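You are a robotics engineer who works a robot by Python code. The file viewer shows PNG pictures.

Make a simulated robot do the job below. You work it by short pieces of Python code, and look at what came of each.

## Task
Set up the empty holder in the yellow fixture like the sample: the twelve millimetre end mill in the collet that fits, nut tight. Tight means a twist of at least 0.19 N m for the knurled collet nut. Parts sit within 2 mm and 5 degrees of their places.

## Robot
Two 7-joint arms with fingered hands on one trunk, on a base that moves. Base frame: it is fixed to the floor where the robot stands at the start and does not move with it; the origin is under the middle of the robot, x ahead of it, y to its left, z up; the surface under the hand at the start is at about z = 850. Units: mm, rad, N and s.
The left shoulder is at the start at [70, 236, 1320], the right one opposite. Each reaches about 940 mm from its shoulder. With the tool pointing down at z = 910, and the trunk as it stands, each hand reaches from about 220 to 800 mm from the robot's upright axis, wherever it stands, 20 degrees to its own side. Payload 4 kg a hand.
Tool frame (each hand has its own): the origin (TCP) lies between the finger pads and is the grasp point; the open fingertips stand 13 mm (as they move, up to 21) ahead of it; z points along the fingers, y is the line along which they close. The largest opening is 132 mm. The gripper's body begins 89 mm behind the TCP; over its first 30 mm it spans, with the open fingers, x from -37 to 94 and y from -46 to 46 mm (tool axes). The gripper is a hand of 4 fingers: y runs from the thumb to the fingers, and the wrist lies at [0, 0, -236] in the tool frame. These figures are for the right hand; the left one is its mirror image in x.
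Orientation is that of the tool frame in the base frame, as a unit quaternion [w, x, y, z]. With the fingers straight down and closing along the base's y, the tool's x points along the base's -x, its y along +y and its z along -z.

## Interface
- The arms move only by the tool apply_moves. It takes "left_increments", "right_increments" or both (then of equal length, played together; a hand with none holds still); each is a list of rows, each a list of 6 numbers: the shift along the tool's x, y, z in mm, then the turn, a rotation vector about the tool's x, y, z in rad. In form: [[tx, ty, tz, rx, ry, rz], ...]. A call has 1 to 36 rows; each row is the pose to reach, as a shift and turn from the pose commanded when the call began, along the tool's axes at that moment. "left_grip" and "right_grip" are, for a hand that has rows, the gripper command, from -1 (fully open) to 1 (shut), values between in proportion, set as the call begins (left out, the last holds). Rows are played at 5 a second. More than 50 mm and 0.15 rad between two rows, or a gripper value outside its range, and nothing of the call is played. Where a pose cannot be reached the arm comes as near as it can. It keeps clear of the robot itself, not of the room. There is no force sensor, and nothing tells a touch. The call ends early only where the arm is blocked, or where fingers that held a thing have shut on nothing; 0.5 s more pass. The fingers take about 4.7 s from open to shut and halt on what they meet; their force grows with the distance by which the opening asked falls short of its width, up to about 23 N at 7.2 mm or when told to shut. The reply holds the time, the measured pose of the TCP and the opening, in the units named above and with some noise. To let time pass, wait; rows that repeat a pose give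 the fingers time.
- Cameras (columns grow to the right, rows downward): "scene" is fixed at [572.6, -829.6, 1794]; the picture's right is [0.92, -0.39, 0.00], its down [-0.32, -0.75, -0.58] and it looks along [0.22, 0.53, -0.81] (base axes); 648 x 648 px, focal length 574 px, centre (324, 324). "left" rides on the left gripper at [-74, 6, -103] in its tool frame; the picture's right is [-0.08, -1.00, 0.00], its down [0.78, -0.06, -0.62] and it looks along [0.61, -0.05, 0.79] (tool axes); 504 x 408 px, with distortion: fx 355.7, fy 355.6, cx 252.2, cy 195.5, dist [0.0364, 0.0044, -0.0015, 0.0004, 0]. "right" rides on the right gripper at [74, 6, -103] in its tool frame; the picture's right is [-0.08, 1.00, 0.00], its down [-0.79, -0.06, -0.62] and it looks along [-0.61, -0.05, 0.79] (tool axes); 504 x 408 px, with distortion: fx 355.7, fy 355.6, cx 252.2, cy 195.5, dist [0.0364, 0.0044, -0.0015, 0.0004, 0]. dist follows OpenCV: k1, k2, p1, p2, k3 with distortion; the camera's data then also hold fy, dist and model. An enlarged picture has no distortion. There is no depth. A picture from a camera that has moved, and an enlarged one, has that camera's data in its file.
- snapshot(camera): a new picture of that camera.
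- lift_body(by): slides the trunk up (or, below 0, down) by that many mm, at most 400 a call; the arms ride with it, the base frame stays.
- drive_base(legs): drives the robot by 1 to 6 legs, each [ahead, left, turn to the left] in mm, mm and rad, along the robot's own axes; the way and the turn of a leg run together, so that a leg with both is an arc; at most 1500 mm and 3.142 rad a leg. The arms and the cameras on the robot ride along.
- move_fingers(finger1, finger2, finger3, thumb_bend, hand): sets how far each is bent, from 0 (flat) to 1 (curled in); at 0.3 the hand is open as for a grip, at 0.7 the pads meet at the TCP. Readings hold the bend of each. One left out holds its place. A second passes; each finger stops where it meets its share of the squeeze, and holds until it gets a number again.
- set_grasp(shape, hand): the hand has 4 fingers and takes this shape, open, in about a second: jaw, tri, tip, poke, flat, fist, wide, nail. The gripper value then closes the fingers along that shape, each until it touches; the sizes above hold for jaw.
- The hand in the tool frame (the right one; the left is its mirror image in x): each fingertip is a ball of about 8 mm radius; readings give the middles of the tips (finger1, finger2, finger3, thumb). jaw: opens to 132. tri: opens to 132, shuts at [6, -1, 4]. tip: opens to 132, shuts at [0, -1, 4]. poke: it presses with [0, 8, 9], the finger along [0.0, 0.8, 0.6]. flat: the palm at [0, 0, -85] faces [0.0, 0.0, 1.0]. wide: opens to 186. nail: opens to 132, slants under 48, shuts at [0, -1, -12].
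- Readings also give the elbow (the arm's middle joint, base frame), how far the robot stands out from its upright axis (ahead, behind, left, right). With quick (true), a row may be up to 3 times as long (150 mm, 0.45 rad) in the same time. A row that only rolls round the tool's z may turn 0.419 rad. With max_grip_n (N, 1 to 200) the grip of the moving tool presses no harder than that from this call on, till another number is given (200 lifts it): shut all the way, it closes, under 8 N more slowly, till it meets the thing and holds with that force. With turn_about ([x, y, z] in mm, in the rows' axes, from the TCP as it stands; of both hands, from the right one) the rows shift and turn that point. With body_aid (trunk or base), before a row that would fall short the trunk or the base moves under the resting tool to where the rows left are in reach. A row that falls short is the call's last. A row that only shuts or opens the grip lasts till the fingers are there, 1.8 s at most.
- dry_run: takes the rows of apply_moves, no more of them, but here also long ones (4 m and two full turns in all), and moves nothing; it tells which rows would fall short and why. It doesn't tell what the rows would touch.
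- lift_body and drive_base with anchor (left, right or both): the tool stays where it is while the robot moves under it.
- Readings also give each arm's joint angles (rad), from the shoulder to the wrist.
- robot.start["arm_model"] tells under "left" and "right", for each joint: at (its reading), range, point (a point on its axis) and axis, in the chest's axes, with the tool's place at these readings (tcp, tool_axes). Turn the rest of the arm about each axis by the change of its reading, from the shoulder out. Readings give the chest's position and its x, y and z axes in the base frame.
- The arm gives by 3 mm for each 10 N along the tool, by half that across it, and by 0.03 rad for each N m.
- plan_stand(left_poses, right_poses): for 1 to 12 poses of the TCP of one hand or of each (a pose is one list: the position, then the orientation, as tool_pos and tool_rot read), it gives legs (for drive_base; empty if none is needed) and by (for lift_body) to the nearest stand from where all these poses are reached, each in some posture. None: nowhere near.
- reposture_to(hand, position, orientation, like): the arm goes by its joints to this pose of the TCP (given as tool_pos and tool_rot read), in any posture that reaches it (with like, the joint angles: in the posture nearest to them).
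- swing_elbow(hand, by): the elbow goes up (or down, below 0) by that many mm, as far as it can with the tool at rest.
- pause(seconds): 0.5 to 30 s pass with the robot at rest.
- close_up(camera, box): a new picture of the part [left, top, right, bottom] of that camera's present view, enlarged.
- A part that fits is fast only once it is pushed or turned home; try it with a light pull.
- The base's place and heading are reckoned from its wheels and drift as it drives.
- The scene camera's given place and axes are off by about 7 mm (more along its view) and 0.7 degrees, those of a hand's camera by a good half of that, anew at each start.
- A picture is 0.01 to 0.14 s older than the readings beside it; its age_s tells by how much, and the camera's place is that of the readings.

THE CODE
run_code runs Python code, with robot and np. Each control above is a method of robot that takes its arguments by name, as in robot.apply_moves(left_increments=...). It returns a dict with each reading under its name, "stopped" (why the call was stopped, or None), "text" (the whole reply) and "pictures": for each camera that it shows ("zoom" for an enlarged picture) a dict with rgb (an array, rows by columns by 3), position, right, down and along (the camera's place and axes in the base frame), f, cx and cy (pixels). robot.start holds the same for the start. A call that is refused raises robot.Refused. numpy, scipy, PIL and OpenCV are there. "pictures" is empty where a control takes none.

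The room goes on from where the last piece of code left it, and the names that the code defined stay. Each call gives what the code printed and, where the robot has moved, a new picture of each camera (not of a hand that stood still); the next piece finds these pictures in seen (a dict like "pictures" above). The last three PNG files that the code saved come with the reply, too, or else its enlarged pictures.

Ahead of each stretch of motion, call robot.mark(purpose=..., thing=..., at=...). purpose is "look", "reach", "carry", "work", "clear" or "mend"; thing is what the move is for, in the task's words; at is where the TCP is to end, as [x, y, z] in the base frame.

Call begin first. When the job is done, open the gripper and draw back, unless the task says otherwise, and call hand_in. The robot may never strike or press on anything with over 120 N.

Request:
begin()

```text
The code runs in /workdir/runs/start0.
t: 0.0
left_tool_pos: [484.9, 5.4, 1148.9]
left_tool_rot: [-0.002, 0.0, 1.0, 0.002]
left_opening: 131.7
left_shape: jaw
left_bend: [0.3, 0.3, 0.3, 0.3]
left_fingertips: [[-23.5, 73.7, 4.9], [-0.4, 73.9, 4.6], [22.8, 74.2, 5.2], [0.3, -76.0, 4.1]]
left_joint angles: [2.159, 0.187, -1.874, 1.73, -1.293, 0.539, -1.611]
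left_elbow: [364.1, 274.0, 1502.5]
right_tool_pos: [418.8, -476.4, 1225.6]
right_tool_rot: [-0.001, 0.0, 1.0, 0.001]
right_opening: 132.0
right_shape: jaw
right_bend: [0.3, 0.3, 0.3, 0.3]
right_fingertips: [[22.7, 74.1, 5.8], [0.4, 74.0, 5.6], [-23.2, 74.1, 5.0], [0.1, -74.9, 4.3]]
right_joint angles: [-0.051, 2.435, -0.021, 1.894, -1.133, 0.775, 0.52]
right_elbow: [116.6, -458.7, 1583.2]
trunk travel left (down, up): [-799.0, 141.0]
robot x, y, heading: [0.5, 1.3, -0.002]
stands out: [586.0, 288.0, 332.0, 564.0]
chest position: [5.0, -1.0, 1319.8]
chest axes: [[1.0, 0.0, -0.003], [0.0, 1.0, 0.0015], [0.003, -0.0015, 1.0]]
at 0 s; pictures: scene, right, left
```

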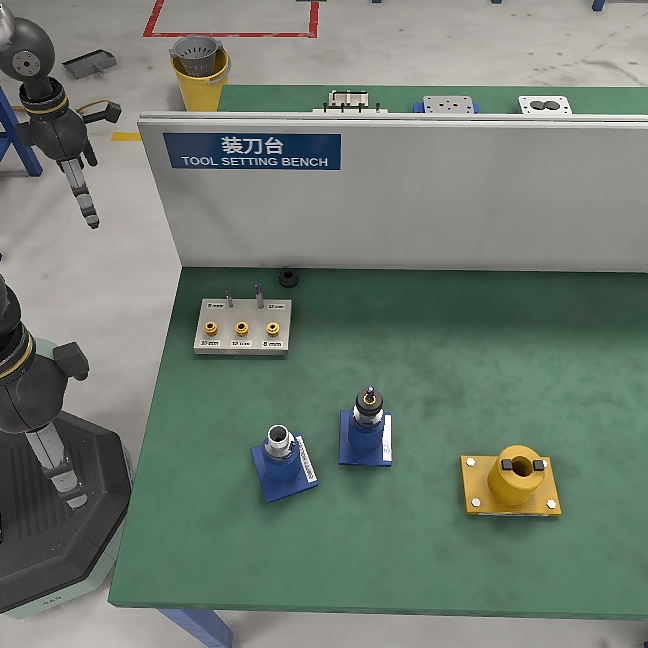

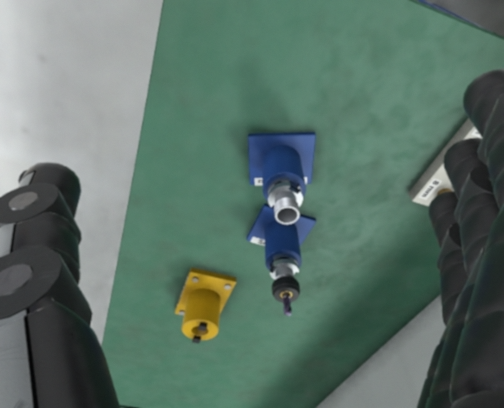

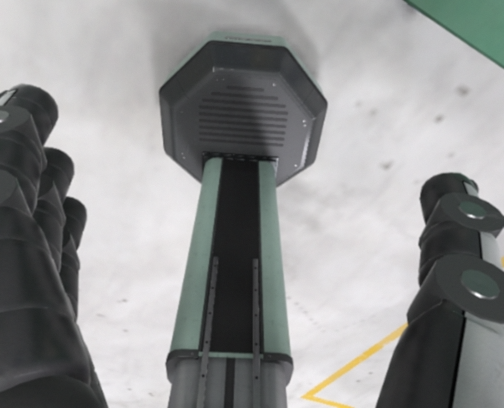

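```python
import json
print(robot.start.keys())
print(robot.start['text'])
for k,v in robot.start['pictures'].items():
    print(k,{a:b for a,b in v.items() if a!='rgb'})
print(json.dumps(robot.start['arm_model'],default=lambda o:o.tolist()))
from PIL import Image
def cu(cam,box,name=None):
    r=robot.close_up(camera=cam,box=box)
    p=r['pictures']['zoom']
    if name: Image.fromarray(p['rgb']).save(name)
    return p
z1=cu('scene',[185,255,305,375],'a.png')
z2=cu('scene',[240,370,400,530],'b.png')
z3=cu('scene',[450,420,570,540],'c.png')
print(z1['rgb'].shape,{a:b for a,b in z1.items() if a!='rgb'})
```

```text
dict_keys(['stopped', 'text', 't', 'left_tool_pos', 'left_tool_rot', 'left_opening', 'left_shape', 'left_bend', 'left_fingertips', 'left_joint angles', 'left_elbow', 'right_tool_pos', 'right_tool_rot', 'right_opening', 'right_shape', 'right_bend', 'right_fingertips', 'right_joint angles', 'right_elbow', 'trunk travel left (down, up)', 'robot x, y, heading', 'stands out', 'chest position', 'chest axes', 'pictures', 'arm_model'])
t: 0.0
left_tool_pos: [484.9, 5.4, 1148.9]
left_tool_rot: [-0.002, 0.0, 1.0, 0.002]
left_opening: 131.7
left_shape: jaw
left_bend: [0.3, 0.3, 0.3, 0.3]
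left_fingertips: [[-23.5, 73.7, 4.9], [-0.4, 73.9, 4.6], [22.8, 74.2, 5.2], [0.3, -76.0, 4.1]]
left_joint angles: [2.159, 0.187, -1.874, 1.73, -1.293, 0.539, -1.611]
left_elbow: [364.1, 274.0, 1502.5]
right_tool_pos: [418.8, -476.4, 1225.6]
right_tool_rot: [-0.001, 0.0, 1.0, 0.001]
right_opening: 132.0
right_shape: jaw
right_bend: [0.3, 0.3, 0.3, 0.3]
right_fingertips: [[22.7, 74.1, 5.8], [0.4, 74.0, 5.6], [-23.2, 74.1, 5.0], [0.1, -74.9, 4.3]]
right_joint angles: [-0.051, 2.435, -0.021, 1.894, -1.133, 0.775, 0.52]
right_elbow: [116.6, -458.7, 1583.2]
trunk travel left (down, up): [-799.0, 141.0]
robot x, y, heading: [0.5, 1.3, -0.002]
stands out: [586.0, 288.0, 332.0, 564.0]
chest position: [5.0, -1.0, 1319.8]
chest axes: [[1.0, 0.0, -0.003], [0.0, 1.0, 0.0015], [0.003, -0.0015, 1.0]]
scene {'position': array([ 572.6, -829.6, 1794. ]), 'right': array([ 0.9221, -0.3871,  0.    ]), 'down': array([-0.3154, -0.7513, -0.5797]), 'along': array([ 0.2244,  0.5345, -0.8148]), 'f': 573.7, 'cx': 324.0, 'cy': 324.0, 'age_s': 0.045}
right {'position': array([ 344.2, -470.7, 1326.9]), 'right': array([ 7.920e-02,  9.969e-01, -6.000e-04]), 'down': array([ 0.7852, -0.0621,  0.6162]), 'along': array([ 0.6142, -0.0492, -0.7876]), 'f': 355.7, 'cx': 252.2, 'cy': 195.5, 'fy': 355.6, 'dist': array([ 0.0364,  0.0044, -0.0015,  0.0004,  0.    ]), 'model': 'radial', 'age_s': 0.026}
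left {'position': array([ 560.9,    9. , 1253.1]), 'right': array([ 7.83e-02, -9.97e-01, -8.00e-04]), 'down': array([-0.7836, -0.062 ,  0.6181]), 'along': array([-0.6163, -0.0478, -0.7861]), 'f': 355.7, 'cx': 252.2, 'cy': 195.5, 'fy': 355.6, 'dist': array([ 0.0364,  0.0044, -0.0015,  0.0004,  0.    ]), 'model': 'radial', 'age_s': 0.046}
{"left": {"at": [2.15967, 0.18762, -1.87431, 1.73014, -1.29329, 0.54, -1.61146], "range": [[-1.15192, 2.96706], [-0.40143, 2.56563], [-2.56563, 2.56563], [0.03491, 2.51327], [-1.46608, 1.46608], [-2.00713, 2.00713], [-3.00197, 3.00197]], "point": [[66.0, 164.2, 0.2], [66.0, 237.5, 0.1], [151.0, 257.0, 57.2], [359.1, 273.1, 185.8], [436.7, 6.5, 137.0], [477.2, 8.0, 69.8], [477.5, 7.9, 14.8]], "axis": [[0.0, -1.0, 0.0015], [-0.558, 0.0012, 0.8299], [-0.8153, -0.1873, -0.5479], [0.4862, 0.2924, -0.8235], [-0.8549, -0.0361, -0.5176], [-0.0409, 0.9992, -0.0021], [-0.0041, 0.0019, 1.0]], "slides": [false, false, false, false, false, false, false], "tcp": [478.2, 7.5, -166.5], "tool_axes": [[-1.0, -0.0003, -0.0041], [-0.0003, 1.0, -0.002], [0.0041, -0.0019, -1.0]]}, "right": {"at": [-0.05044, 2.43543, -0.02042, 1.89351, -1.1322, 0.7744, 0.51924], "range": [[-1.15192, 2.96706], [-0.40143, 2.56563], [-2.56563, 2.56563], [0.03491, 2.51327], [-1.46608, 1.46608], [-2.00713, 2.00713], [-3.00197, 3.00197]], "point": [[66.0, -160.3, 0.7], [66.0, -233.6, 0.8], [69.8, -301.1, 80.1], [109.9, -459.1, 263.3], [382.9, -425.1, 201.6], [410.4, -472.8, 145.7], [410.7, -472.9, 90.7]], "axis": [[0.0, -1.0, 0.0015], [-0.9989, 0.0001, 0.0474], [0.036, -0.6478, 0.761], [0.0511, 0.7617, 0.6459], [0.3507, -0.6193, 0.7025], [0.8683, 0.4961, 0.0038], [0.0055, -0.002, -1.0]], "slides": [false, false, false, false, false, false, false], "tcp": [411.7, -473.3, -90.6], "tool_axes":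 [[-1.0, 0.0002, -0.0055], [0.0002, 1.0, -0.002], [0.0055, -0.002, -1.0]]}}
(648, 648, 3) {'position': array([ 572.6, -829.6, 1794. ]), 'right': array([ 0.9221, -0.3871,  0.    ]), 'down': array([-0.3154, -0.7513, -0.5797]), 'along': array([ 0.2244,  0.5345, -0.8148]), 'f': 3097.9, 'cx': 750.6, 'cy': 372.6, 'age_s': 0.045}
at 0 s; pictures: a.png, b.png, c.png
```

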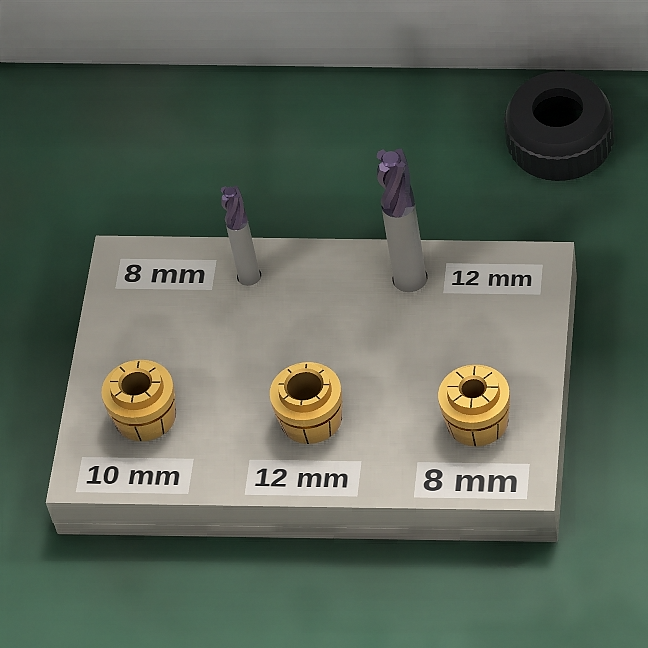

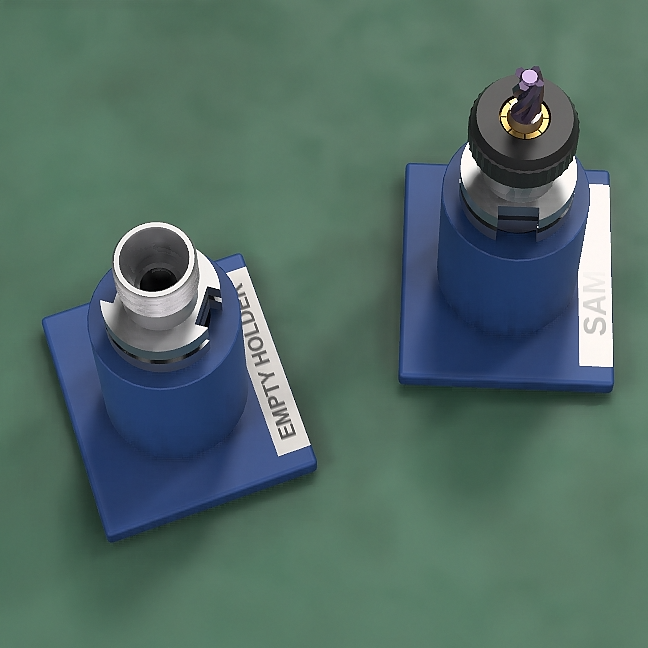

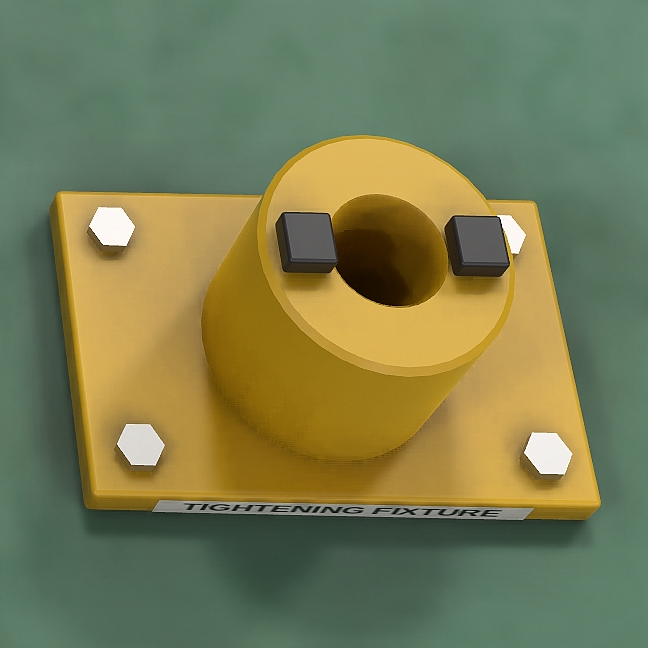

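```python
z4=cu('scene',[245,410,325,490],'a.png')
z5=cu('scene',[330,375,410,455],'b.png')
z6=cu('right',[220,125,350,325],'c.png')
print(z6['rgb'].shape,{a:b for a,b in z6.items() if a!='rgb'})
```

```text
(408, 504, 3) {'position': array([ 344.2, -470.7, 1326.9]), 'right': array([ 7.920e-02,  9.969e-01, -6.000e-04]), 'down': array([ 0.7852, -0.0621,  0.6162]), 'along': array([ 0.6142, -0.0492, -0.7876]), 'f': 728.4, 'cx': 185.0, 'cy': 143.9, 'age_s': 0.026}
at 0 s; pictures: a.png, b.png, c.png
```

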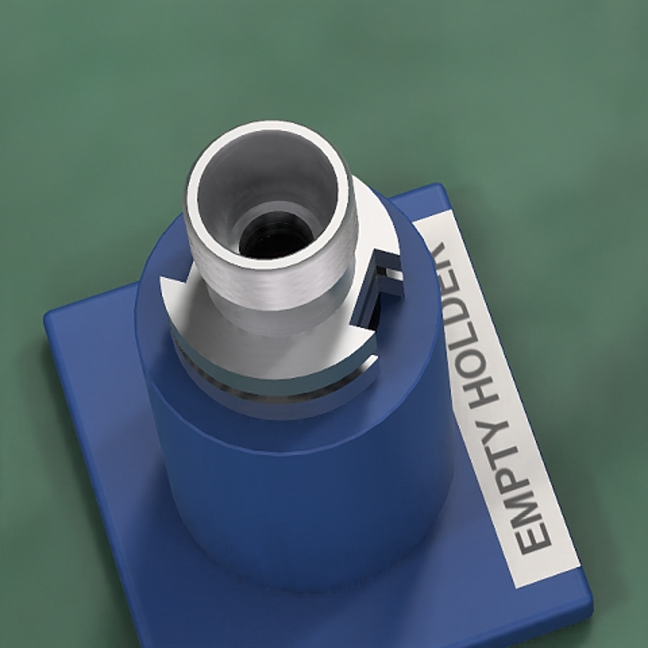

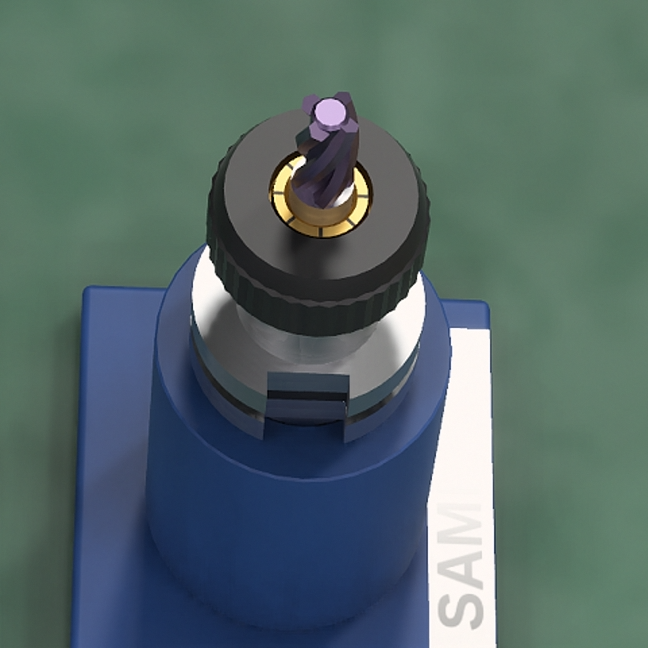

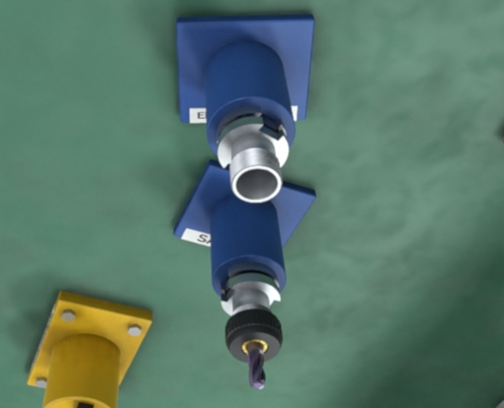

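```python
import cv2
from scipy.spatial.transform import Rotation as Rot
from scipy.optimize import least_squares
np.set_printoptions(precision=2,suppress=True,linewidth=150)
def ray(p,u,v):
    if 'dist' in p and p.get('dist') is not None:
        K=np.array([[p['f'],0,p['cx']],[0,p.get('fy',p['f']),p['cy']],[0,0,1]])
        x,y=cv2.undistortPoints(np.array([[[u,v]]],float),K,np.array(p['dist'])).ravel()
    else:
        x=(u-p['cx'])/p['f'];y=(v-p['cy'])/p['f']
    d=np.array(p['right'])*x+np.array(p['down'])*y+np.array(p['along'])
    return np.array(p['position'],float),d/np.linalg.norm(d)
def onz(p,u,v,z):
    o,d=ray(p,u,v);return o+d*(z-o[2])/d[2]
def proj(p,X):
    X=np.atleast_2d(X)-np.array(p['position'])
    c=np.stack([X@np.array(p['right']),X@np.array(p['down']),X@np.array(p['along'])],1)
    if 'dist' in p and p.get('dist') is not None:
        K=np.array([[p['f'],0,p['cx']],[0,p.get('fy',p['f']),p['cy']],[0,0,1]])
        return cv2.projectPoints(c,np.zeros(3),np.zeros(3),K,np.array(p['dist']))[0].reshape(-1,2)
    return c[:,:2]/c[:,2:]*p['f']+[p['cx'],p['cy']]
def tri(obs):
    A=np.zeros((3,3));b=np.zeros(3);R=[]
    for p,u,v in obs:
        o,d=ray(p,u,v);M=np.eye(3)-np.outer(d,d);A+=M;b+=M@o;R.append((o,M))
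    X=np.linalg.solve(A,b)
    return X,[float(np.linalg.norm(M@(X-o))) for o,M in R]
z7=cu('right',[225,125,350,226],'a.png')
z8=cu('right',[220,215,350,320],'b.png')
z9=cu('right',[150,260,260,349],'c.png')
S0=robot.start['pictures']['scene'];R0=robot.start['pictures']['right']
print('holder top',tri([(z4,269,194),(z6,256,183)]))
print('sample tip',tri([(z5,329,111),(z6,257,385)]))
```

```text
holder top (array([ 654.23, -452.31,  971.87]), [3.1149880838142994, 3.114988083814334])
sample tip (array([ 806.13, -458.12, 1019.13]), [3.0501450234132803, 3.050145023413269])
at 0 s; pictures: a.png, b.png, c.png
```

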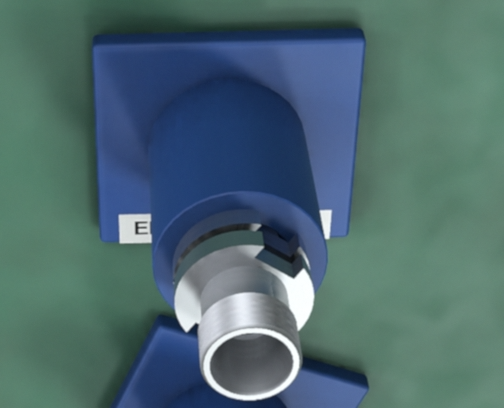

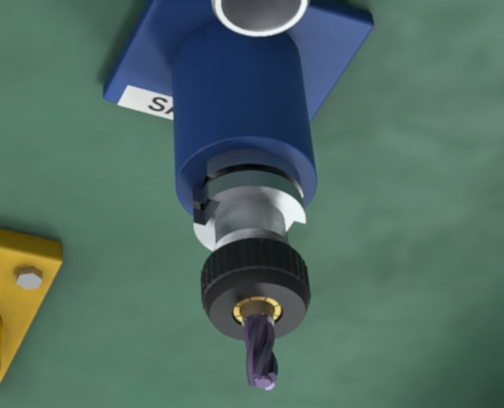

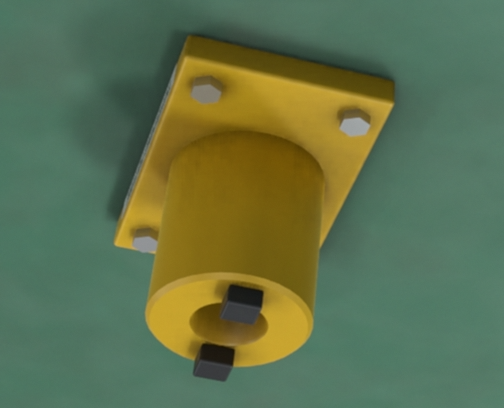

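```python
C={'pl1':[(z2,43,319),(z7,365,37)],'pl2':[(z2,241,254),(z7,349,236)],'pl3':[(z2,316,460),(z7,101,242)],'pl4':[(z2,110,537),(z7,94,43)],
'b1':[(z3,140,444),(z9,206,91)],'b2':[(z3,112,227),(z9,354,124)],'b3':[(z3,548,453),(z9,146,241)],'k1':[(z3,306,236),(z9,242,311)],'k2':[(z3,481,240),(z9,211,369)],
'htop':[(z4,269,194),(z7,250,364)],'stip':[(z5,329,111),(z8,264,382)],'snut':[(z5,321,194),(z8,257,310)]}
for k,o in C.items(): print(k,*tri(o))
for n,(u,v) in {'fl':(108,601),'bl':(182,267),'br':(647,272),'fr':(647,614),'nut':(288,281)}.items(): print(n,onz(S0,u,v,850))
for n,(u,v) in {'c10':(136,383),'c12':(305,386),'c8':(473,388),'m12':(408,279),'m12top':(391,157),'nut':(558,108)}.items(): print(n,onz(z1,u,v,870),onz(z1,u,v,890),onz(z1,u,v,920))
```

```text
pl1 [ 612.85 -397.71  835.67] [3.5593754113675597, 3.559375411367545]
pl2 [ 704.05 -402.89  838.53] [4.428510365817829, 4.428510365817714]
pl3 [ 698.34 -505.14  840.64] [2.8638250441101354, 2.863825044110162]
pl4 [ 607.98 -500.35  834.66] [2.949378870795762, 2.9493788707958393]
b1 [ 926.08 -638.74  849.88] [2.8021420298549944, 2.802142029854792]
b2 [ 954.64 -574.87  849.98] [3.0266465753129252, 3.026646575312774]
b3 [1040.09 -689.46  849.02] [2.6566791316401033, 2.6566791316400833]
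k1 [ 972.26 -621.03  932.13] [3.0522442210183356, 3.0522442210182748]
k2 [1018.34 -642.26  931.85] [2.4620792701636174, 2.4620792701635867]
htop [ 654.23 -452.55  972.84] [3.3151930373396667, 3.3151930373396468]
stip [ 806.45 -457.46 1018.52] [3.398021456884167, 3.3980214568840568]
snut [ 807.13 -457.69  985.22] [3.452631247504212, 3.452631247504371]
fl [ 335.41 -555.81  850.  ]
bl [606.89  49.27 850.  ]
br [1528.84 -353.23  850.  ]
fr [1070.34 -883.47  850.  ]
nut [805.34 -76.82 850.  ]
c10 [ 618.31 -140.88  870.  ] [ 617.32 -155.79  890.  ] [ 615.84 -178.15  920.  ]
c12 [ 674.8  -166.05  870.  ] [ 672.59 -180.41  890.  ] [ 669.27 -201.96  920.  ]
c8 [ 731.03 -190.62  870.  ] [ 727.6  -204.46  890.  ] [ 722.46 -225.2   920.  ]
m12 [ 725.53 -134.23  870.  ] [ 722.22 -149.28  890.  ] [ 717.25 -171.86  920.  ]
m12top [738.82 -75.9  870.  ] [735.22 -92.21 890.  ] [ 729.82 -116.68  920.  ]
nut [806.85 -77.71 870.  ] [801.78 -93.99 890.  ] [ 794.17 -118.4   920.  ]
at 0 s; pictures: none, as the robot has not moved
```

```python
za=cu('scene',[0,330,318,648],'a.png')
zb=cu('scene',[0,0,300,300],'b.png')
zc=cu('left',[130,10,400,230],'c.png')
for z in [1100,1150,1200,1250]: print(onz(S0,138,121,z),onz(S0,647,126,z))
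for z in [830]: print(onz(S0,182,267,z),onz(S0,647,272,z),onz(S0,108,601,z),onz(S0,647,614,z))
L0=robot.start['pictures']['left']
for z in [100,200,300]:
    print(z,[onz(L0,u,v,z) for u,v in [(210,33),(283,37),(328,105),(318,165),(160,90),(163,150),(203,160),(277,163)]])
dn=[0,0,1,0]
P=[[654,-452,960]+dn,[995,-632,960]+dn,[995,-632,1060]+dn,[675,-166,870]+dn,[729,-120,910]+dn,[810,-62,845]+dn]
print(robot.plan_stand(right_poses=P)['text'])
print(robot.plan_stand(left_poses=P)['text'])
```

```text
[ 614.77  224.3  1100.  ] [1534.93 -179.49 1100.  ]
[ 611.73  148.37 1150.  ] [1465.59 -226.33 1150.  ]
[ 608.69   72.44 1200.  ] [1396.26 -273.17 1200.  ]
[ 605.66   -3.49 1250.  ] [1326.93 -320.   1250.  ]
[607.61  67.89 830.  ] [1549.1  -343.14  830.  ] [ 330.38 -550.01  830.  ] [1080.88 -884.61  830.  ]
100 [array([267.63, 114.52, 100.  ]), array([ 273.84, -106.32,  100.  ]), array([  69.93, -288.82,  100.  ]), array([-174.02, -302.33,  100.  ]), array([ 77.68, 279.8 , 100.  ]), array([-153.91,  288.23,  100.  ]), array([-186.01,  139.77,  100.  ]), array([-177.15, -143.71,  100.  ])]
200 [array([293.06, 105.37, 200.  ]), array([298.74, -96.32, 200.  ]), array([ 112.51, -262.99,  200.  ]), array([-110.29, -275.33,  200.  ]), array([119.59, 256.31, 200.  ]), array([-91.92, 264.02, 200.  ]), array([-121.24,  128.43,  200.  ]), array([-113.14, -130.47,  200.  ])]
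300 [array([318.5 ,  96.22, 300.  ]), array([323.63, -86.32, 300.  ]), array([ 155.09, -237.17,  300.  ]), array([ -46.56, -248.33,  300.  ]), array([161.49, 232.83, 300.  ]), array([-29.93, 239.8 , 300.  ]), array([-56.46, 117.09, 300.  ]), array([ -49.14, -117.23,  300.  ])]
legs: [[300.0, -150.0, 0.0], [0.0, 0.0, 0.524]]
by: 100.0
legs: [[675.0, -825.0, 0.0]]
by: 100.0
at 0 s; pictures: scene, a.png, b.png, c.png
```

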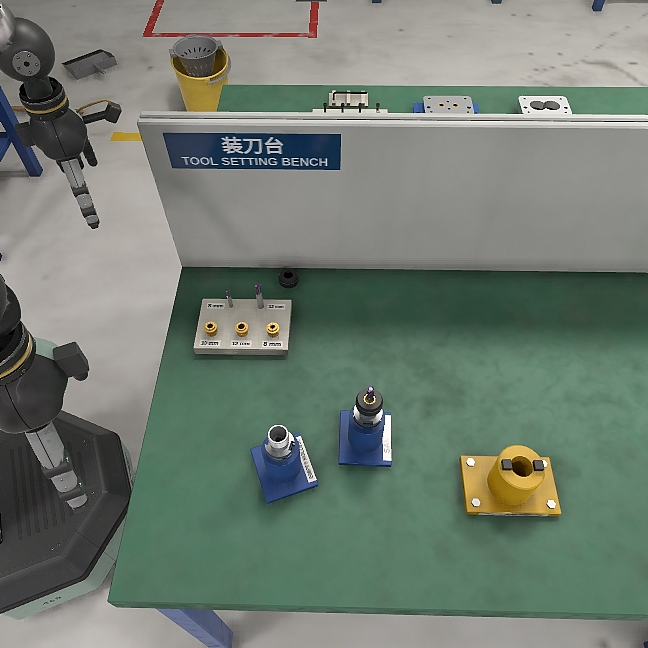

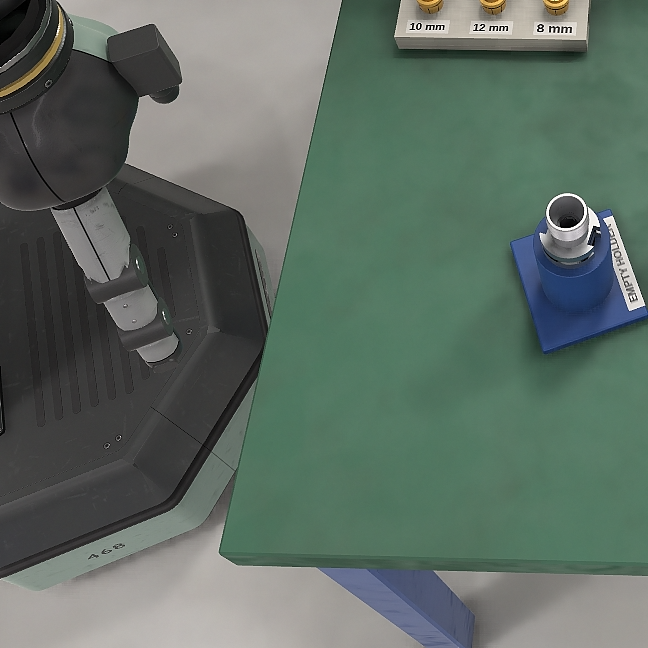

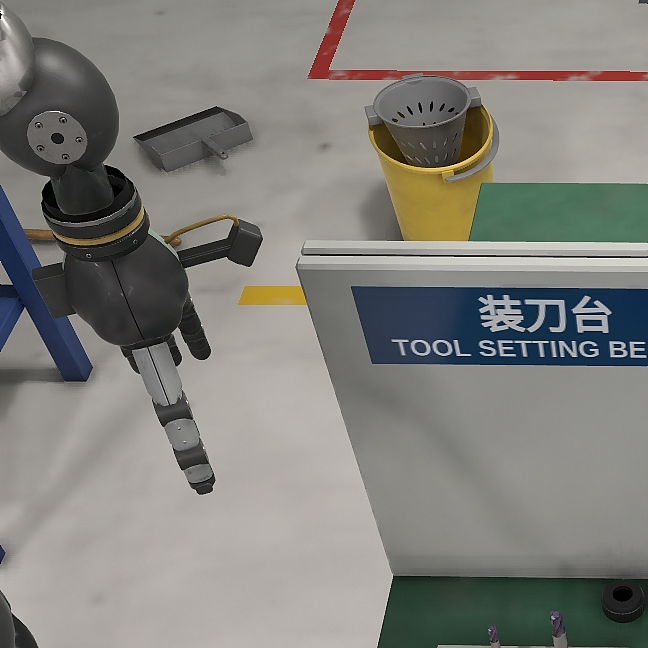

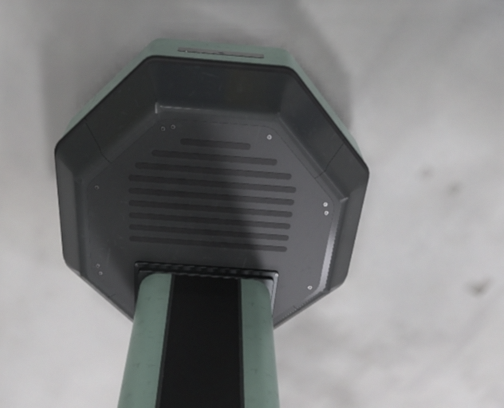

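```python
def ony(p,u,v,y):
    o,d=ray(p,u,v);return o+d*(y-o[1])/d[1]
zd=cu('scene',[0,10,225,235],'a.png')
ze=cu('scene',[0,290,225,515],'b.png')
zf=cu('scene',[235,250,315,330],'c.png')
for y in [-15,5,25]:
    print(y,[ony(zb,u,v,y)-np.array([484.9,5.4,1148.9]) for u,v in [(33,270),(50,317),(63,280),(188,290),(262,232),(42,205),(119,110),(203,492)]])
```

```text
-15 [array([-44.13, -20.4 , 146.83]), array([-48.15, -20.4 , 110.98]), array([-29.88, -20.4 , 135.19]), array([ 42.66, -20.4 , 106.75]), array([102.79, -20.4 , 136.69]), array([-21.29, -20.4 , 188.18]), array([ 43.94, -20.4 , 236.18]), array([ -4.56, -20.4 , -71.55])]
5 [array([-47.37,  -0.4 , 134.6 ]), array([-51.48,  -0.4 ,  97.87]), array([-32.77,  -0.4 , 122.67]), array([41.55, -0.4 , 93.53]), array([103.16,  -0.4 , 124.21]), array([-23.96,  -0.4 , 176.96]), array([ 42.87,  -0.4 , 226.14]), array([ -6.83,  -0.4 , -89.14])]
25 [array([-50.6 ,  19.6 , 122.36]), array([-54.82,  19.6 ,  84.76]), array([-35.66,  19.6 , 110.15]), array([40.45, 19.6 , 80.31]), array([103.54,  19.6 , 111.72]), array([-26.64,  19.6 , 165.74]), array([ 41.8,  19.6, 216.1]), array([  -9.09,   19.6 , -106.74])]
at 0 s; pictures: a.png, b.png, c.png
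```

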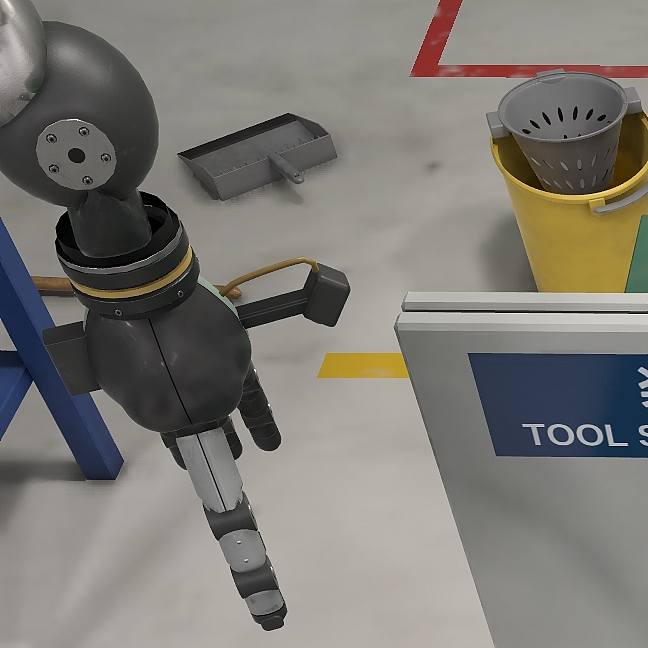

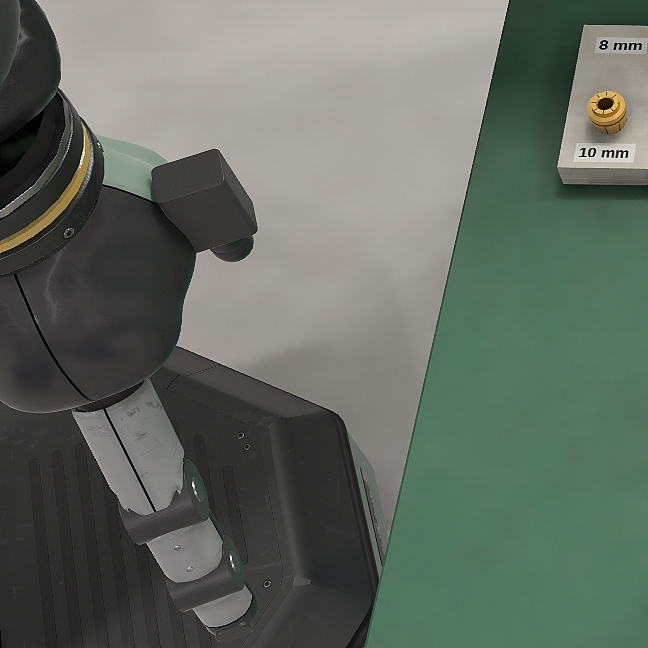

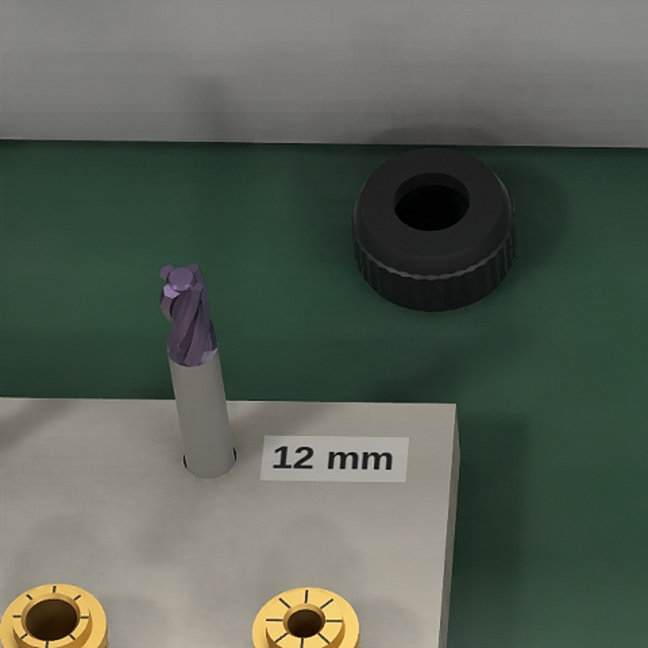

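```python
a=onz(zf,437,311,830);b=onz(zf,430,145,830);print(a,b,np.linalg.norm(a-b))
a=onz(zf,352,222,846);b=onz(zf,517,222,846);print('nut dia',np.linalg.norm(a-b),(a+b)/2)
for z in [845,850,855]: print(onz(zf,432,201,z))
th=np.arctan2(-343.14-67.89,1549.1-607.61);print(np.degrees(th))
U=np.array([np.cos(th),np.sin(th),0]);V=np.array([-np.sin(th),np.cos(th),0]);O=np.array([330.4,-550,0])
def uv(X): X=np.array(X,float)-O; return np.array([X@U,X@V,X[2]])
def xy(u,v,z=0): return O+U*u+V*v+np.array([0,0,z])
print(uv(onz(zf,430,145,830)),uv((a+b)/2))
# leg
for z in [600,700,790]: print('leg',z,uv(onz(za,322,568,z)),uv(onz(za,370,569,z)),uv(onz(za,432,571,z)),uv(onz(za,418,647,z)),uv(onz(za,460,647,z)),uv(onz(za,474,615,z)))
for z in [0,100,200,300,400]: print('leg',z,uv(onz(za,322,568,z)),uv(onz(za,370,569,z)),uv(onz(za,432,571,z)),uv(onz(za,418,647,z)),uv(onz(za,460,647,z)),uv(onz(za,474,615,z)))
AM=robot.start['arm_model']
def fk(hand,q,full=False):
    m=AM[hand];R=np.eye(3);t=np.zeros(3);pts=[];axs=[]
    for i in range(7):
        p=np.array(m['point'][i]);a=np.array(m['axis'][i]);a=a/np.linalg.norm(a)
        pts.append(R@p+t);axs.append(R@a)
        Ri=Rot.from_rotvec(a*(q[i]-m['at'][i])).as_matrix()
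        t=R@(p-Ri@p)+t;R=R@Ri
    P=R@np.array(m['tcp'])+t;RT=R@np.array(m['tool_axes']).T
    return (P,RT,np.array(pts),np.array(axs)) if full else (P,RT)
print(fk('right',[0,0,0,0,0,0,0],True))
print(fk('right',[1.57,0,0,0.03,0,0,0],True))
```

```text
[804.85 -81.03 830.  ] [823.76 -25.71 830.  ] 58.457776412377754
nut dia 43.84815898631614 [811.15 -64.78 846.  ]
[813.37 -56.88 845.  ]
[812.1  -60.95 850.  ]
[810.83 -65.02 855.  ]
-23.58482760883382
[242.38 677.89 830.  ] [246.45 637.04 846.  ]
leg 600 [ 17.86  26.03 600.  ] [ 62.46  25.82 600.  ] [120.08  24.96 600.  ] [115.4 -36.7 600. ] [152.97 -36.16 600.  ] [162.79 -10.6  600.  ]
leg 700 [ 44.33  10.5  700.  ] [ 85.19  10.31 700.  ] [137.99   9.52 700.  ] [133.7  -46.97 700.  ] [168.12 -46.48 700.  ] [177.12 -23.05 700.  ]
leg 790 [ 68.14  -3.47 790.  ] [105.65  -3.64 790.  ] [154.1   -4.37 790.  ] [150.16 -56.21 790.  ] [181.76 -55.76 790.  ] [190.01 -34.26 790.  ]
leg 0 [-140.92  119.18    0.  ] [-73.91 118.87   0.  ] [ 12.67 117.57   0.  ] [ 5.63 24.93  0.  ] [62.09 25.73  0.  ] [76.84 64.15  0.  ]
leg 100 [-114.45  103.65  100.  ] [-51.18 103.36 100.  ] [ 30.57 102.14 100.  ] [ 23.93  14.66 100.  ] [ 77.24  15.42 100.  ] [ 91.16  51.69 100.  ]
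leg 200 [-87.99  88.13 200.  ] [-28.45  87.85 200.  ] [ 48.48  86.7  200.  ] [ 42.22   4.39 200.  ] [ 92.38   5.1  200.  ] [105.49  39.24 200.  ]
leg 300 [-61.53  72.6  300.  ] [ -5.72  72.34 300.  ] [ 66.38  71.27 300.  ] [ 60.52  -5.88 300.  ] [107.53  -5.22 300.  ] [119.81  26.78 300.  ]
leg 400 [-35.06  57.08 400.  ] [ 17.01  56.84 400.  ] [ 84.28  55.83 400.  ] [ 78.81 -16.15 400.  ] [122.68 -15.53 400.  ] [134.14  14.32 400.  ]
(array([  69.  , -235.1 , -941.57]), array([[ 0.,  1.,  0.],
       [ 1., -0., -0.],
       [-0.,  0., -1.]]), array([[  66.  , -160.3 ,    0.7 ],
       [  66.  , -233.6 ,    0.8 ],
       [  66.36, -233.76, -103.41],
       [  98.49, -234.17, -346.52],
       [  67.99, -234.6 , -626.8 ],
       [  68.31, -234.73, -705.27],
       [  68.49, -234.82, -760.27]]), array([[ 0., -1.,  0.],
       [-1.,  0., -0.],
       [ 0., -0., -1.],
       [-0., -1.,  0.],
       [-1.,  0., -0.],
       [-0., -1.,  0.],
       [ 0., -0., -1.]]))
(array([1009.01, -233.66,   20.93]), array([[ 0.  , -0.03,  1.  ],
       [ 1.  ,  0.  , -0.  ],
       [-0.  ,  1.  ,  0.03]]), array([[  66.  , -160.3 ,    0.7 ],
       [  66.01, -233.6 ,    0.81],
       [ 170.22, -233.6 ,    1.09],
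       [ 413.35, -233.6 ,   33.02],
       [ 694.41, -233.65,   10.72],
       [ 772.83, -233.65,   13.33],
       [ 827.8 , -233.65,   15.12]]), array([[ 0.  , -1.  ,  0.  ],
       [ 0.  , -0.  , -1.  ],
       [ 1.  ,  0.  ,  0.  ],
       [-0.  , -1.  ,  0.  ],
       [ 0.03, -0.  , -1.  ],
       [-0.  , -1.  ,  0.  ],
       [ 1.  , -0.  ,  0.03]]))
at 0 s; pictures: none, as the robot has not moved
```

```python
print(tri([(za,242,212),(zc,148,57)]),tri([(za,269,330),(zc,292,68)]),tri([(za,178,505),(zc,370,170)]))
for z in [250,280]:
    print(z,[onz(zc,u,v,z) for u,v in [(148,57),(292,68),(370,170),(344,282),(56,148),(63,262),(140,275),(272,280)]])
print([onz(zc,u,v,60) for u,v in [(155,40),(285,50)]])
# keys
k1=onz(z3,306,236,932);k2=onz(z3,481,240,932);print('key dir scene',np.degrees(np.arctan2(*(k2-k1)[1::-1])),np.linalg.norm(k2-k1))
k1=onz(z9,242,311,932);k2=onz(z9,211,369,932);print('key dir hand',np.degrees(np.arctan2(*(k2-k1)[1::-1])),np.linalg.norm(k2-k1))
k1=onz(z3,140,444,850);k2=onz(z3,548,453,850);print('bolt dir scene',np.degrees(np.arctan2(*(k2-k1)[1::-1])),np.linalg.norm(k2-k1))
# slot corners on flange top
zf_=940
pts=[onz(z4,u,v,zf_) for u,v in [(160,277),(376,331),(400,254),(350,324),(374,249),(185,282)]]
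print(np.array(pts))
d=pts[1]-pts[0];print('slot dir',np.degrees(np.arctan2(d[1],d[0])),np.linalg.norm(d),np.linalg.norm(pts[2]-pts[1]))
print('nose od',np.linalg.norm(onz(z4,183,200,971)-onz(z4,354,193,971)))
print('key w',np.linalg.norm(onz(z3,306,212,932)-onz(z3,309,262,932)))
```

```text
(array([268.82, 110.49, 154.15]), [9.95285664087002, 9.95285664087007]) (array([ 280.43, -110.  ,  202.97]), [6.923815546326253, 6.92381554632629]) (array([ 112.  , -273.74,  156.7 ]), [8.889104537276063, 8.889104537276069])
250 [array([285.04, 103.59, 250.  ]), array([ 286.22, -103.79,  250.  ]), array([ 141.61, -248.57,  250.  ]), array([ -70.17, -246.44,  250.  ]), array([138.86, 245.72, 250.  ]), array([-67.89, 250.23, 250.  ]), array([-84.1 , 116.28, 250.  ]), array([ -76.09, -117.92,  250.  ])]
280 [array([293.29, 100.77, 280.  ]), array([ 294.44, -100.42,  280.  ]), array([ 154.15, -240.87,  280.  ]), array([ -51.29, -238.8 ,  280.  ]), array([151.48, 238.64, 280.  ]), array([-49.08, 243.01, 280.  ]), array([-64.81, 113.08, 280.  ]), array([ -57.04, -114.13,  280.  ])]
[array([260.88, 109.92,  60.  ]), array([ 262.26, -109.36,   60.  ])]
key dir scene -24.148408936369893 50.69014533645898
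key dir hand -25.552595733345637 49.98688715192129
bolt dir scene -24.04716845315618 124.36732166641282
[[ 630.15 -449.17  940.  ]
 [ 665.23 -476.09  940.  ]
 [ 675.33 -462.9   940.  ]
 [ 661.07 -472.78  940.  ]
 [ 670.98 -459.93  940.  ]
 [ 634.32 -452.06  940.  ]]
slot dir -37.496923102253035 44.22345087411975 16.61546793117157
nose od 32.66492334966447
key w 15.340851047314086
at 0 s; pictures: none, as the robot has not moved
```

```python
import time
t0=time.time()
rs=[robot.snapshot(camera='right') for i in range(6)]
print(time.time()-t0)
print(rs[0]['text'], rs[0].keys())
for r in rs:
    p=r['pictures']['right'];print(p['position'],p['along']*1000,p['right']*1000, r.get('right_tool_pos'), r.get('right_tool_rot'))
def Rq(q): return Rot.from_quat([q[1],q[2],q[3],q[0]]).as_matrix()
def qR(R):
    q=Rot.from_matrix(R).as_quat();return [q[3],q[0],q[1],q[2]]
def Rdown(psi_deg): return Rot.from_euler('z',psi_deg,degrees=True).as_matrix()@np.diag([-1.,1,-1])
def ik(hand,P,R,q0,base=(0,0,0),cz=1320,w=3.0):
    Rb=Rot.from_euler('z',base[2]).as_matrix();c=np.array([base[0],base[1],cz])+Rb@np.array([6,-2,0])
    Pc=Rb.T@(np.array(P)-c);Rc=Rb.T@R;rg=np.array(AM[hand]['range'])
    def f(q):
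        p,r=fk(hand,q);return np.r_[p-Pc,300*Rot.from_matrix(r@Rc.T).as_rotvec(),w*(q-q0)]
    s=least_squares(f,np.clip(q0,rg[:,0]+.02,rg[:,1]-.02),bounds=(rg[:,0]+.01,rg[:,1]-.01))
    pts=fk(hand,s.x,True)[2]
    return s.x,np.linalg.norm(s.fun[:6]),Rb@pts[3]+c
q0=np.array(robot.start['right_joint angles'])
q,e,el=ik('right',[654,-452,960],Rdown(-37.5),q0);print(q,e,el)
q,e,el=ik('right',[654,-452,1110],Rdown(-37.5),q);print(q,e,el)
for hd,(u,v),cz in [(30,(-170,350),1420),(15,(-140,345),1420),(0,(-110,345),1420)]:
    b=xy(u,v);base=(b[0],b[1],np.radians(hd));print('---',hd,base)
    qq=q
    Rn=Rot.from_rotvec(U*np.radians(15)).as_matrix()@Rdown(66)
    for n,P,R in [('fixup',[995,-632,1060],Rdown(-24)),('fix',[995,-632,965],Rdown(-24)),('colup',[675,-166,980],Rdown(-24)),('col',[675,-166,865],Rdown(-24)),('millup',[729,-120,1010],Rdown(20)),('mill',[729,-120,910],Rdown(20)),('nut',[811,-62,842],Rn),('fix',[995,-632,975],Rot.from_rotvec(-V*np.radians(15)).as_matrix()@Rdown(-24))]:
        qq,e,el=ik('right',P,R,qq,base,cz);print(n,qq,round(e,1),uv(el))
```

```text
2.0344109535217285
taken dict_keys(['stopped', 'text', 'taken', 'pictures'])
[ 344.2 -470.7 1326.9] [ 614.2  -49.2 -787.6] [ 79.2 996.9  -0.6] None None
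[ 344.2 -470.7 1326.9] [ 614.2  -49.2 -787.6] [ 79.2 996.9  -0.6] None None
[ 344.2 -470.7 1326.9] [ 614.2  -49.2 -787.6] [ 79.2 996.9  -0.6] None None
[ 344.2 -470.7 1326.9] [ 614.2  -49.2 -787.6] [ 79.2 996.9  -0.6] None None
[ 344.2 -470.7 1326.9] [ 614.2  -49.2 -787.6] [ 79.2 996.9  -0.6] None None
[ 344.2 -470.7 1326.9] [ 614.2  -49.2 -787.6] [ 79.2 996.9  -0.6] None None
[-1.14  2.56  0.34  1.21 -0.66  0.62  1.38] 25.037374568020056 [ 352.56 -418.78 1417.8 ]
[-1.14  2.56  0.8   0.86 -1.4   0.6   0.85] 6.2357177157019255 [ 355.36 -408.73 1427.63]
--- 30 (np.float64(314.63754412900096), np.float64(-161.21786951440936), np.float64(0.5235987755982988))
fixup [-1.04  1.67  0.74  1.03 -1.34  0.2   0.5 ] 0.1 [ 374.32  112.32 1429.98]
fix [-1.14  1.85  0.21  1.07 -0.73  0.51  0.87] 0.4 [ 392.59  156.87 1436.59]
colup [-1.14  2.56  0.5   2.42 -0.66 -0.28  2.43] 35.2 [ 374.09  388.53 1520.72]
col [-1.14  2.56  0.22  2.33 -0.32 -0.28  2.17] 117.3 [ 377.99  382.07 1515.94]
millup [-1.14  2.56  0.67  2.28 -0.8  -0.1   1.66] 24.9 [ 371.65  391.58 1524.5 ]
mill [-1.14  2.56  0.39  2.23 -0.47 -0.17  1.47] 88.7 [ 375.65  386.19 1518.61]
nut [-1.14  2.56  0.26  2.09 -0.16 -0.2   0.5 ] 143.2 [ 377.42  383.15 1516.53]
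fix [-0.7   1.99 -0.48  1.46 -0.25  0.18  1.21] 0.1 [ 383.97  159.19 1500.68]
--- 15 (np.float64(340.13107373205435), np.float64(-177.80340382531529), np.float64(0.2617993877991494))
fixup [-1.14  2.1   0.58  1.18 -1.07  0.42  0.82] 0.0 [ 388.32   92.45 1476.96]
fix [-1.14  2.35 -0.06  1.31 -0.27  0.52  1.34] 20.9 [ 400.67  156.26 1493.99]
colup [-1.14  2.56  0.68  2.41 -0.68 -0.17  2.24] 100.2 [ 393.88  245.11 1524.67]
col [-1.14  2.56  0.41  2.35 -0.4  -0.23  2.02] 172.9 [ 396.29  239.17 1518.92]
millup [-1.14  2.56  0.82  2.29 -0.76 -0.05  1.46] 105.4 [ 392.5   247.41 1528.12]
mill [-1.14  2.56  0.57  2.27 -0.51 -0.14  1.31] 161.1 [ 394.91  242.94 1522.18]
nut [-1.14  2.56  0.46  2.15 -0.23 -0.16  0.35] 217.0 [ 395.9   240.35 1519.83]
fix [-1.14  2.06  0.34  1.45 -0.61  0.06  1.07] 0.0 [ 383.3    74.76 1466.3 ]
--- 0 (np.float64(367.625135125983), np.float64(-189.80659457056646), np.float64(0.0))
fixup [-1.14  2.56  0.36  1.25 -0.7   0.61  1.14] 7.4 [ 380.66  102.74 1518.1 ]
fix [-1.14  2.56  0.17  1.42 -0.37  0.43  1.32] 57.4 [ 380.53   97.35 1515.32]
colup [-1.14  2.56  0.79  2.45 -0.65 -0.14  2.05] 166.8 [ 379.3   112.31 1527.22]
col [-1.14  2.56  0.53  2.4  -0.42 -0.21  1.85] 233.2 [ 380.4   106.92 1521.23]
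millup [-1.14  2.56  0.91  2.36 -0.69 -0.04  1.29] 183.3 [ 378.5   114.31 1530.48]
mill [-1.14  2.56  0.68  2.35 -0.5  -0.13  1.14] 234.1 [ 379.83  110.38 1524.73]
nut [-1.14  2.56  0.58  2.24 -0.26 -0.15  0.19] 294.8 [ 380.22  108.27 1522.47]
fix [-1.14  2.56  0.17  1.52 -0.34  0.13  1.36] 25.0 [ 380.53   97.43 1515.35]
at 0 s; pictures: none, as the robot has not moved
```

```python
qn=np.array([0.8,0.7,-0.7,1.2,-0.5,-0.5,0.0])
def multi(hand,P,R,base=(0,0,0),cz=1320,n=25):
    rg=np.array(AM[hand]['range']);out=[];rng=np.random.default_rng(0)
    for i in range(n):
        q,e,el=ik(hand,P,R,rng.uniform(rg[:,0],rg[:,1]),base,cz,w=0.3)
        if e<1: out.append((min((q-rg[:,0]).min(),(rg[:,1]-q).min()),q,el))
    out.sort(key=lambda a:a[2][2]);return out
for m,q,el in multi('right',[654,-452,960],Rdown(-37.5),n=40): print(round(m,2),q,el)
print()
for m,q,el in multi('right',[654,-452,1050],Rdown(-37.5),n=40): print(round(m,2),q,el)
def rel(P0,R0,P,R): return list(map(float,np.r_[R0.T@(np.array(P)-P0),Rot.from_matrix(R0.T@R).as_rotvec()]))
P0=np.array(robot.start['right_tool_pos']);Rr0=Rq(robot.start['right_tool_rot'])
r=robot.dry_run(right_increments=[rel(P0,Rr0,[654,-452,1030],Rdown(-37.5)),rel(P0,Rr0,[654,-452,960],Rdown(-37.5)),rel(P0,Rr0,[654,-452,1050],Rdown(-37.5))])
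print(r['text'],r.keys())
```

```text
0.09 [ 0.77  0.26  0.24  1.11  0.03 -1.92 -1.29] [ 327.73 -331.29 1103.7 ]
0.09 [ 0.78  0.24  0.31  1.1  -0.17 -1.92 -1.15] [ 329.72 -327.79 1104.54]
0.09 [ 0.77  0.28  0.15  1.1   0.26 -1.92 -1.47] [ 327.61 -336.23 1105.81]
0.05 [ 0.86  0.34 -0.12  0.94  0.93 -1.96 -2.  ] [ 342.88 -347.82 1131.81]
0.01 [ 1.05  0.31  0.61  0.57 -1.46 -1.96 -0.04] [ 367.36 -360.63 1183.61]
0.01 [ 1.52  0.6  -1.69  0.57 -1.46  0.11  0.64] [ 376.29 -405.22 1302.91]
0.01 [ 1.52  0.6  -1.69  0.57 -1.46  0.11  0.64] [ 376.29 -405.22 1302.92]
0.01 [ 1.52  0.6  -1.69  0.57 -1.46  0.11  0.64] [ 376.3  -405.21 1302.92]
0.01 [ 1.52  0.6  -1.69  0.57 -1.46  0.11  0.64] [ 376.3  -405.21 1302.92]
0.02 [ 1.53  0.6  -1.72  0.58 -1.45  0.13  0.65] [ 376.1  -405.72 1304.36]
0.01 [1.59 0.11 1.92 0.67 1.36 0.29 2.99] [ 414.46 -301.94 1317.77]
0.01 [1.59 0.11 1.92 0.67 1.36 0.29 2.99] [ 414.46 -301.94 1317.77]
0.01 [1.59 0.11 1.92 0.67 1.36 0.29 2.99] [ 414.46 -301.94 1317.78]
0.01 [1.59 0.11 1.92 0.67 1.36 0.29 2.99] [ 414.45 -301.95 1317.78]
0.01 [1.59 0.11 1.92 0.67 1.36 0.29 2.99] [ 414.45 -301.95 1317.78]
0.24 [ 1.68  0.6  -2.2   0.78 -1.22  0.46  0.89] [ 373.31 -410.53 1337.97]
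0.01 [ 1.82  0.56 -2.56  0.93 -0.94  0.65  1.14] [ 373.09 -404.63 1370.35]
0.01 [ 1.82  0.56 -2.56  0.93 -0.94  0.65  1.14] [ 373.09 -404.64 1370.35]
0.01 [1.85 0.17 2.56 1.01 0.73 0.73 2.42] [ 405.46 -312.06 1388.96]
0.01 [1.85 0.17 2.56 1.01 0.73 0.73 2.42] [ 405.46 -312.05 1388.96]
0.01 [1.85 0.17 2.56 1.01 0.73 0.73 2.42] [ 405.46 -312.05 1388.96]
0.01 [1.85 0.17 2.56 1.01 0.73 0.73 2.42] [ 405.46 -312.05 1388.96]

0.01 [1.76 0.1  1.94 0.73 1.46 0.41 2.98] [ 410.83 -298.24 1375.18]
0.01 [1.76 0.1  1.94 0.73 1.46 0.41 2.98] [ 410.83 -298.24 1375.18]
0.01 [1.76 0.1  1.94 0.73 1.46 0.41 2.98] [ 410.83 -298.23 1375.18]
0.01 [1.76 0.1  1.94 0.73 1.46 0.41 2.98] [ 410.83 -298.23 1375.18]
0.01 [1.76 0.1  1.94 0.73 1.46 0.41 2.98] [ 410.83 -298.23 1375.18]
0.01 [ 1.8   0.6  -2.08  0.73 -1.46  0.41  0.76] [ 369.45 -409.52 1375.19]
0.01 [ 1.8   0.6  -2.08  0.73 -1.46  0.41  0.76] [ 369.45 -409.52 1375.19]
0.01 [ 1.8   0.6  -2.08  0.73 -1.46  0.41  0.76] [ 369.45 -409.53 1375.19]
0.01 [ 1.8   0.6  -2.08  0.73 -1.46  0.41  0.76] [ 369.45 -409.53 1375.19]
0.02 [ 1.8   0.6  -2.1   0.74 -1.45  0.42  0.77] [ 369.29 -409.54 1376.04]
0.01 [ 1.97  0.55 -2.56  0.95 -1.12  0.71  1.04] [ 362.13 -403.26 1417.77]
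0.01 [2.03 0.16 2.56 1.09 0.73 0.86 2.4 ] [ 387.45 -308.9  1450.43]
0.01 [2.03 0.16 2.56 1.09 0.73 0.86 2.4 ] [ 387.45 -308.89 1450.43]
0.01 [2.03 0.16 2.56 1.09 0.73 0.86 2.4 ] [ 387.45 -308.89 1450.43]
0.01 [2.03 0.16 2.56 1.09 0.73 0.86 2.4 ] [ 387.45 -308.89 1450.43]
right hand would fall short: row 1, 2, 3 (row 1: joint 1, 2 at its end (1 is at the shoulder); short by 7.0 mm and 0.017 rad; another posture of the arm reaches the last pose; with body_aid the robot looks for a place from which the rows are in reach)
right fingertips at the last pose, as now bent (base frame): [[680.0, -379.0, 1046.0], [698.0, -393.0, 1046.0], [717.0, -407.0, 1046.0], [608.0, -511.0, 1047.0]] dict_keys(['stopped', 'text', 'right hand would fall short', 'right fingertips at the last pose, as now bent (base frame)', 'pictures'])
at 0 s; pictures: scene
```

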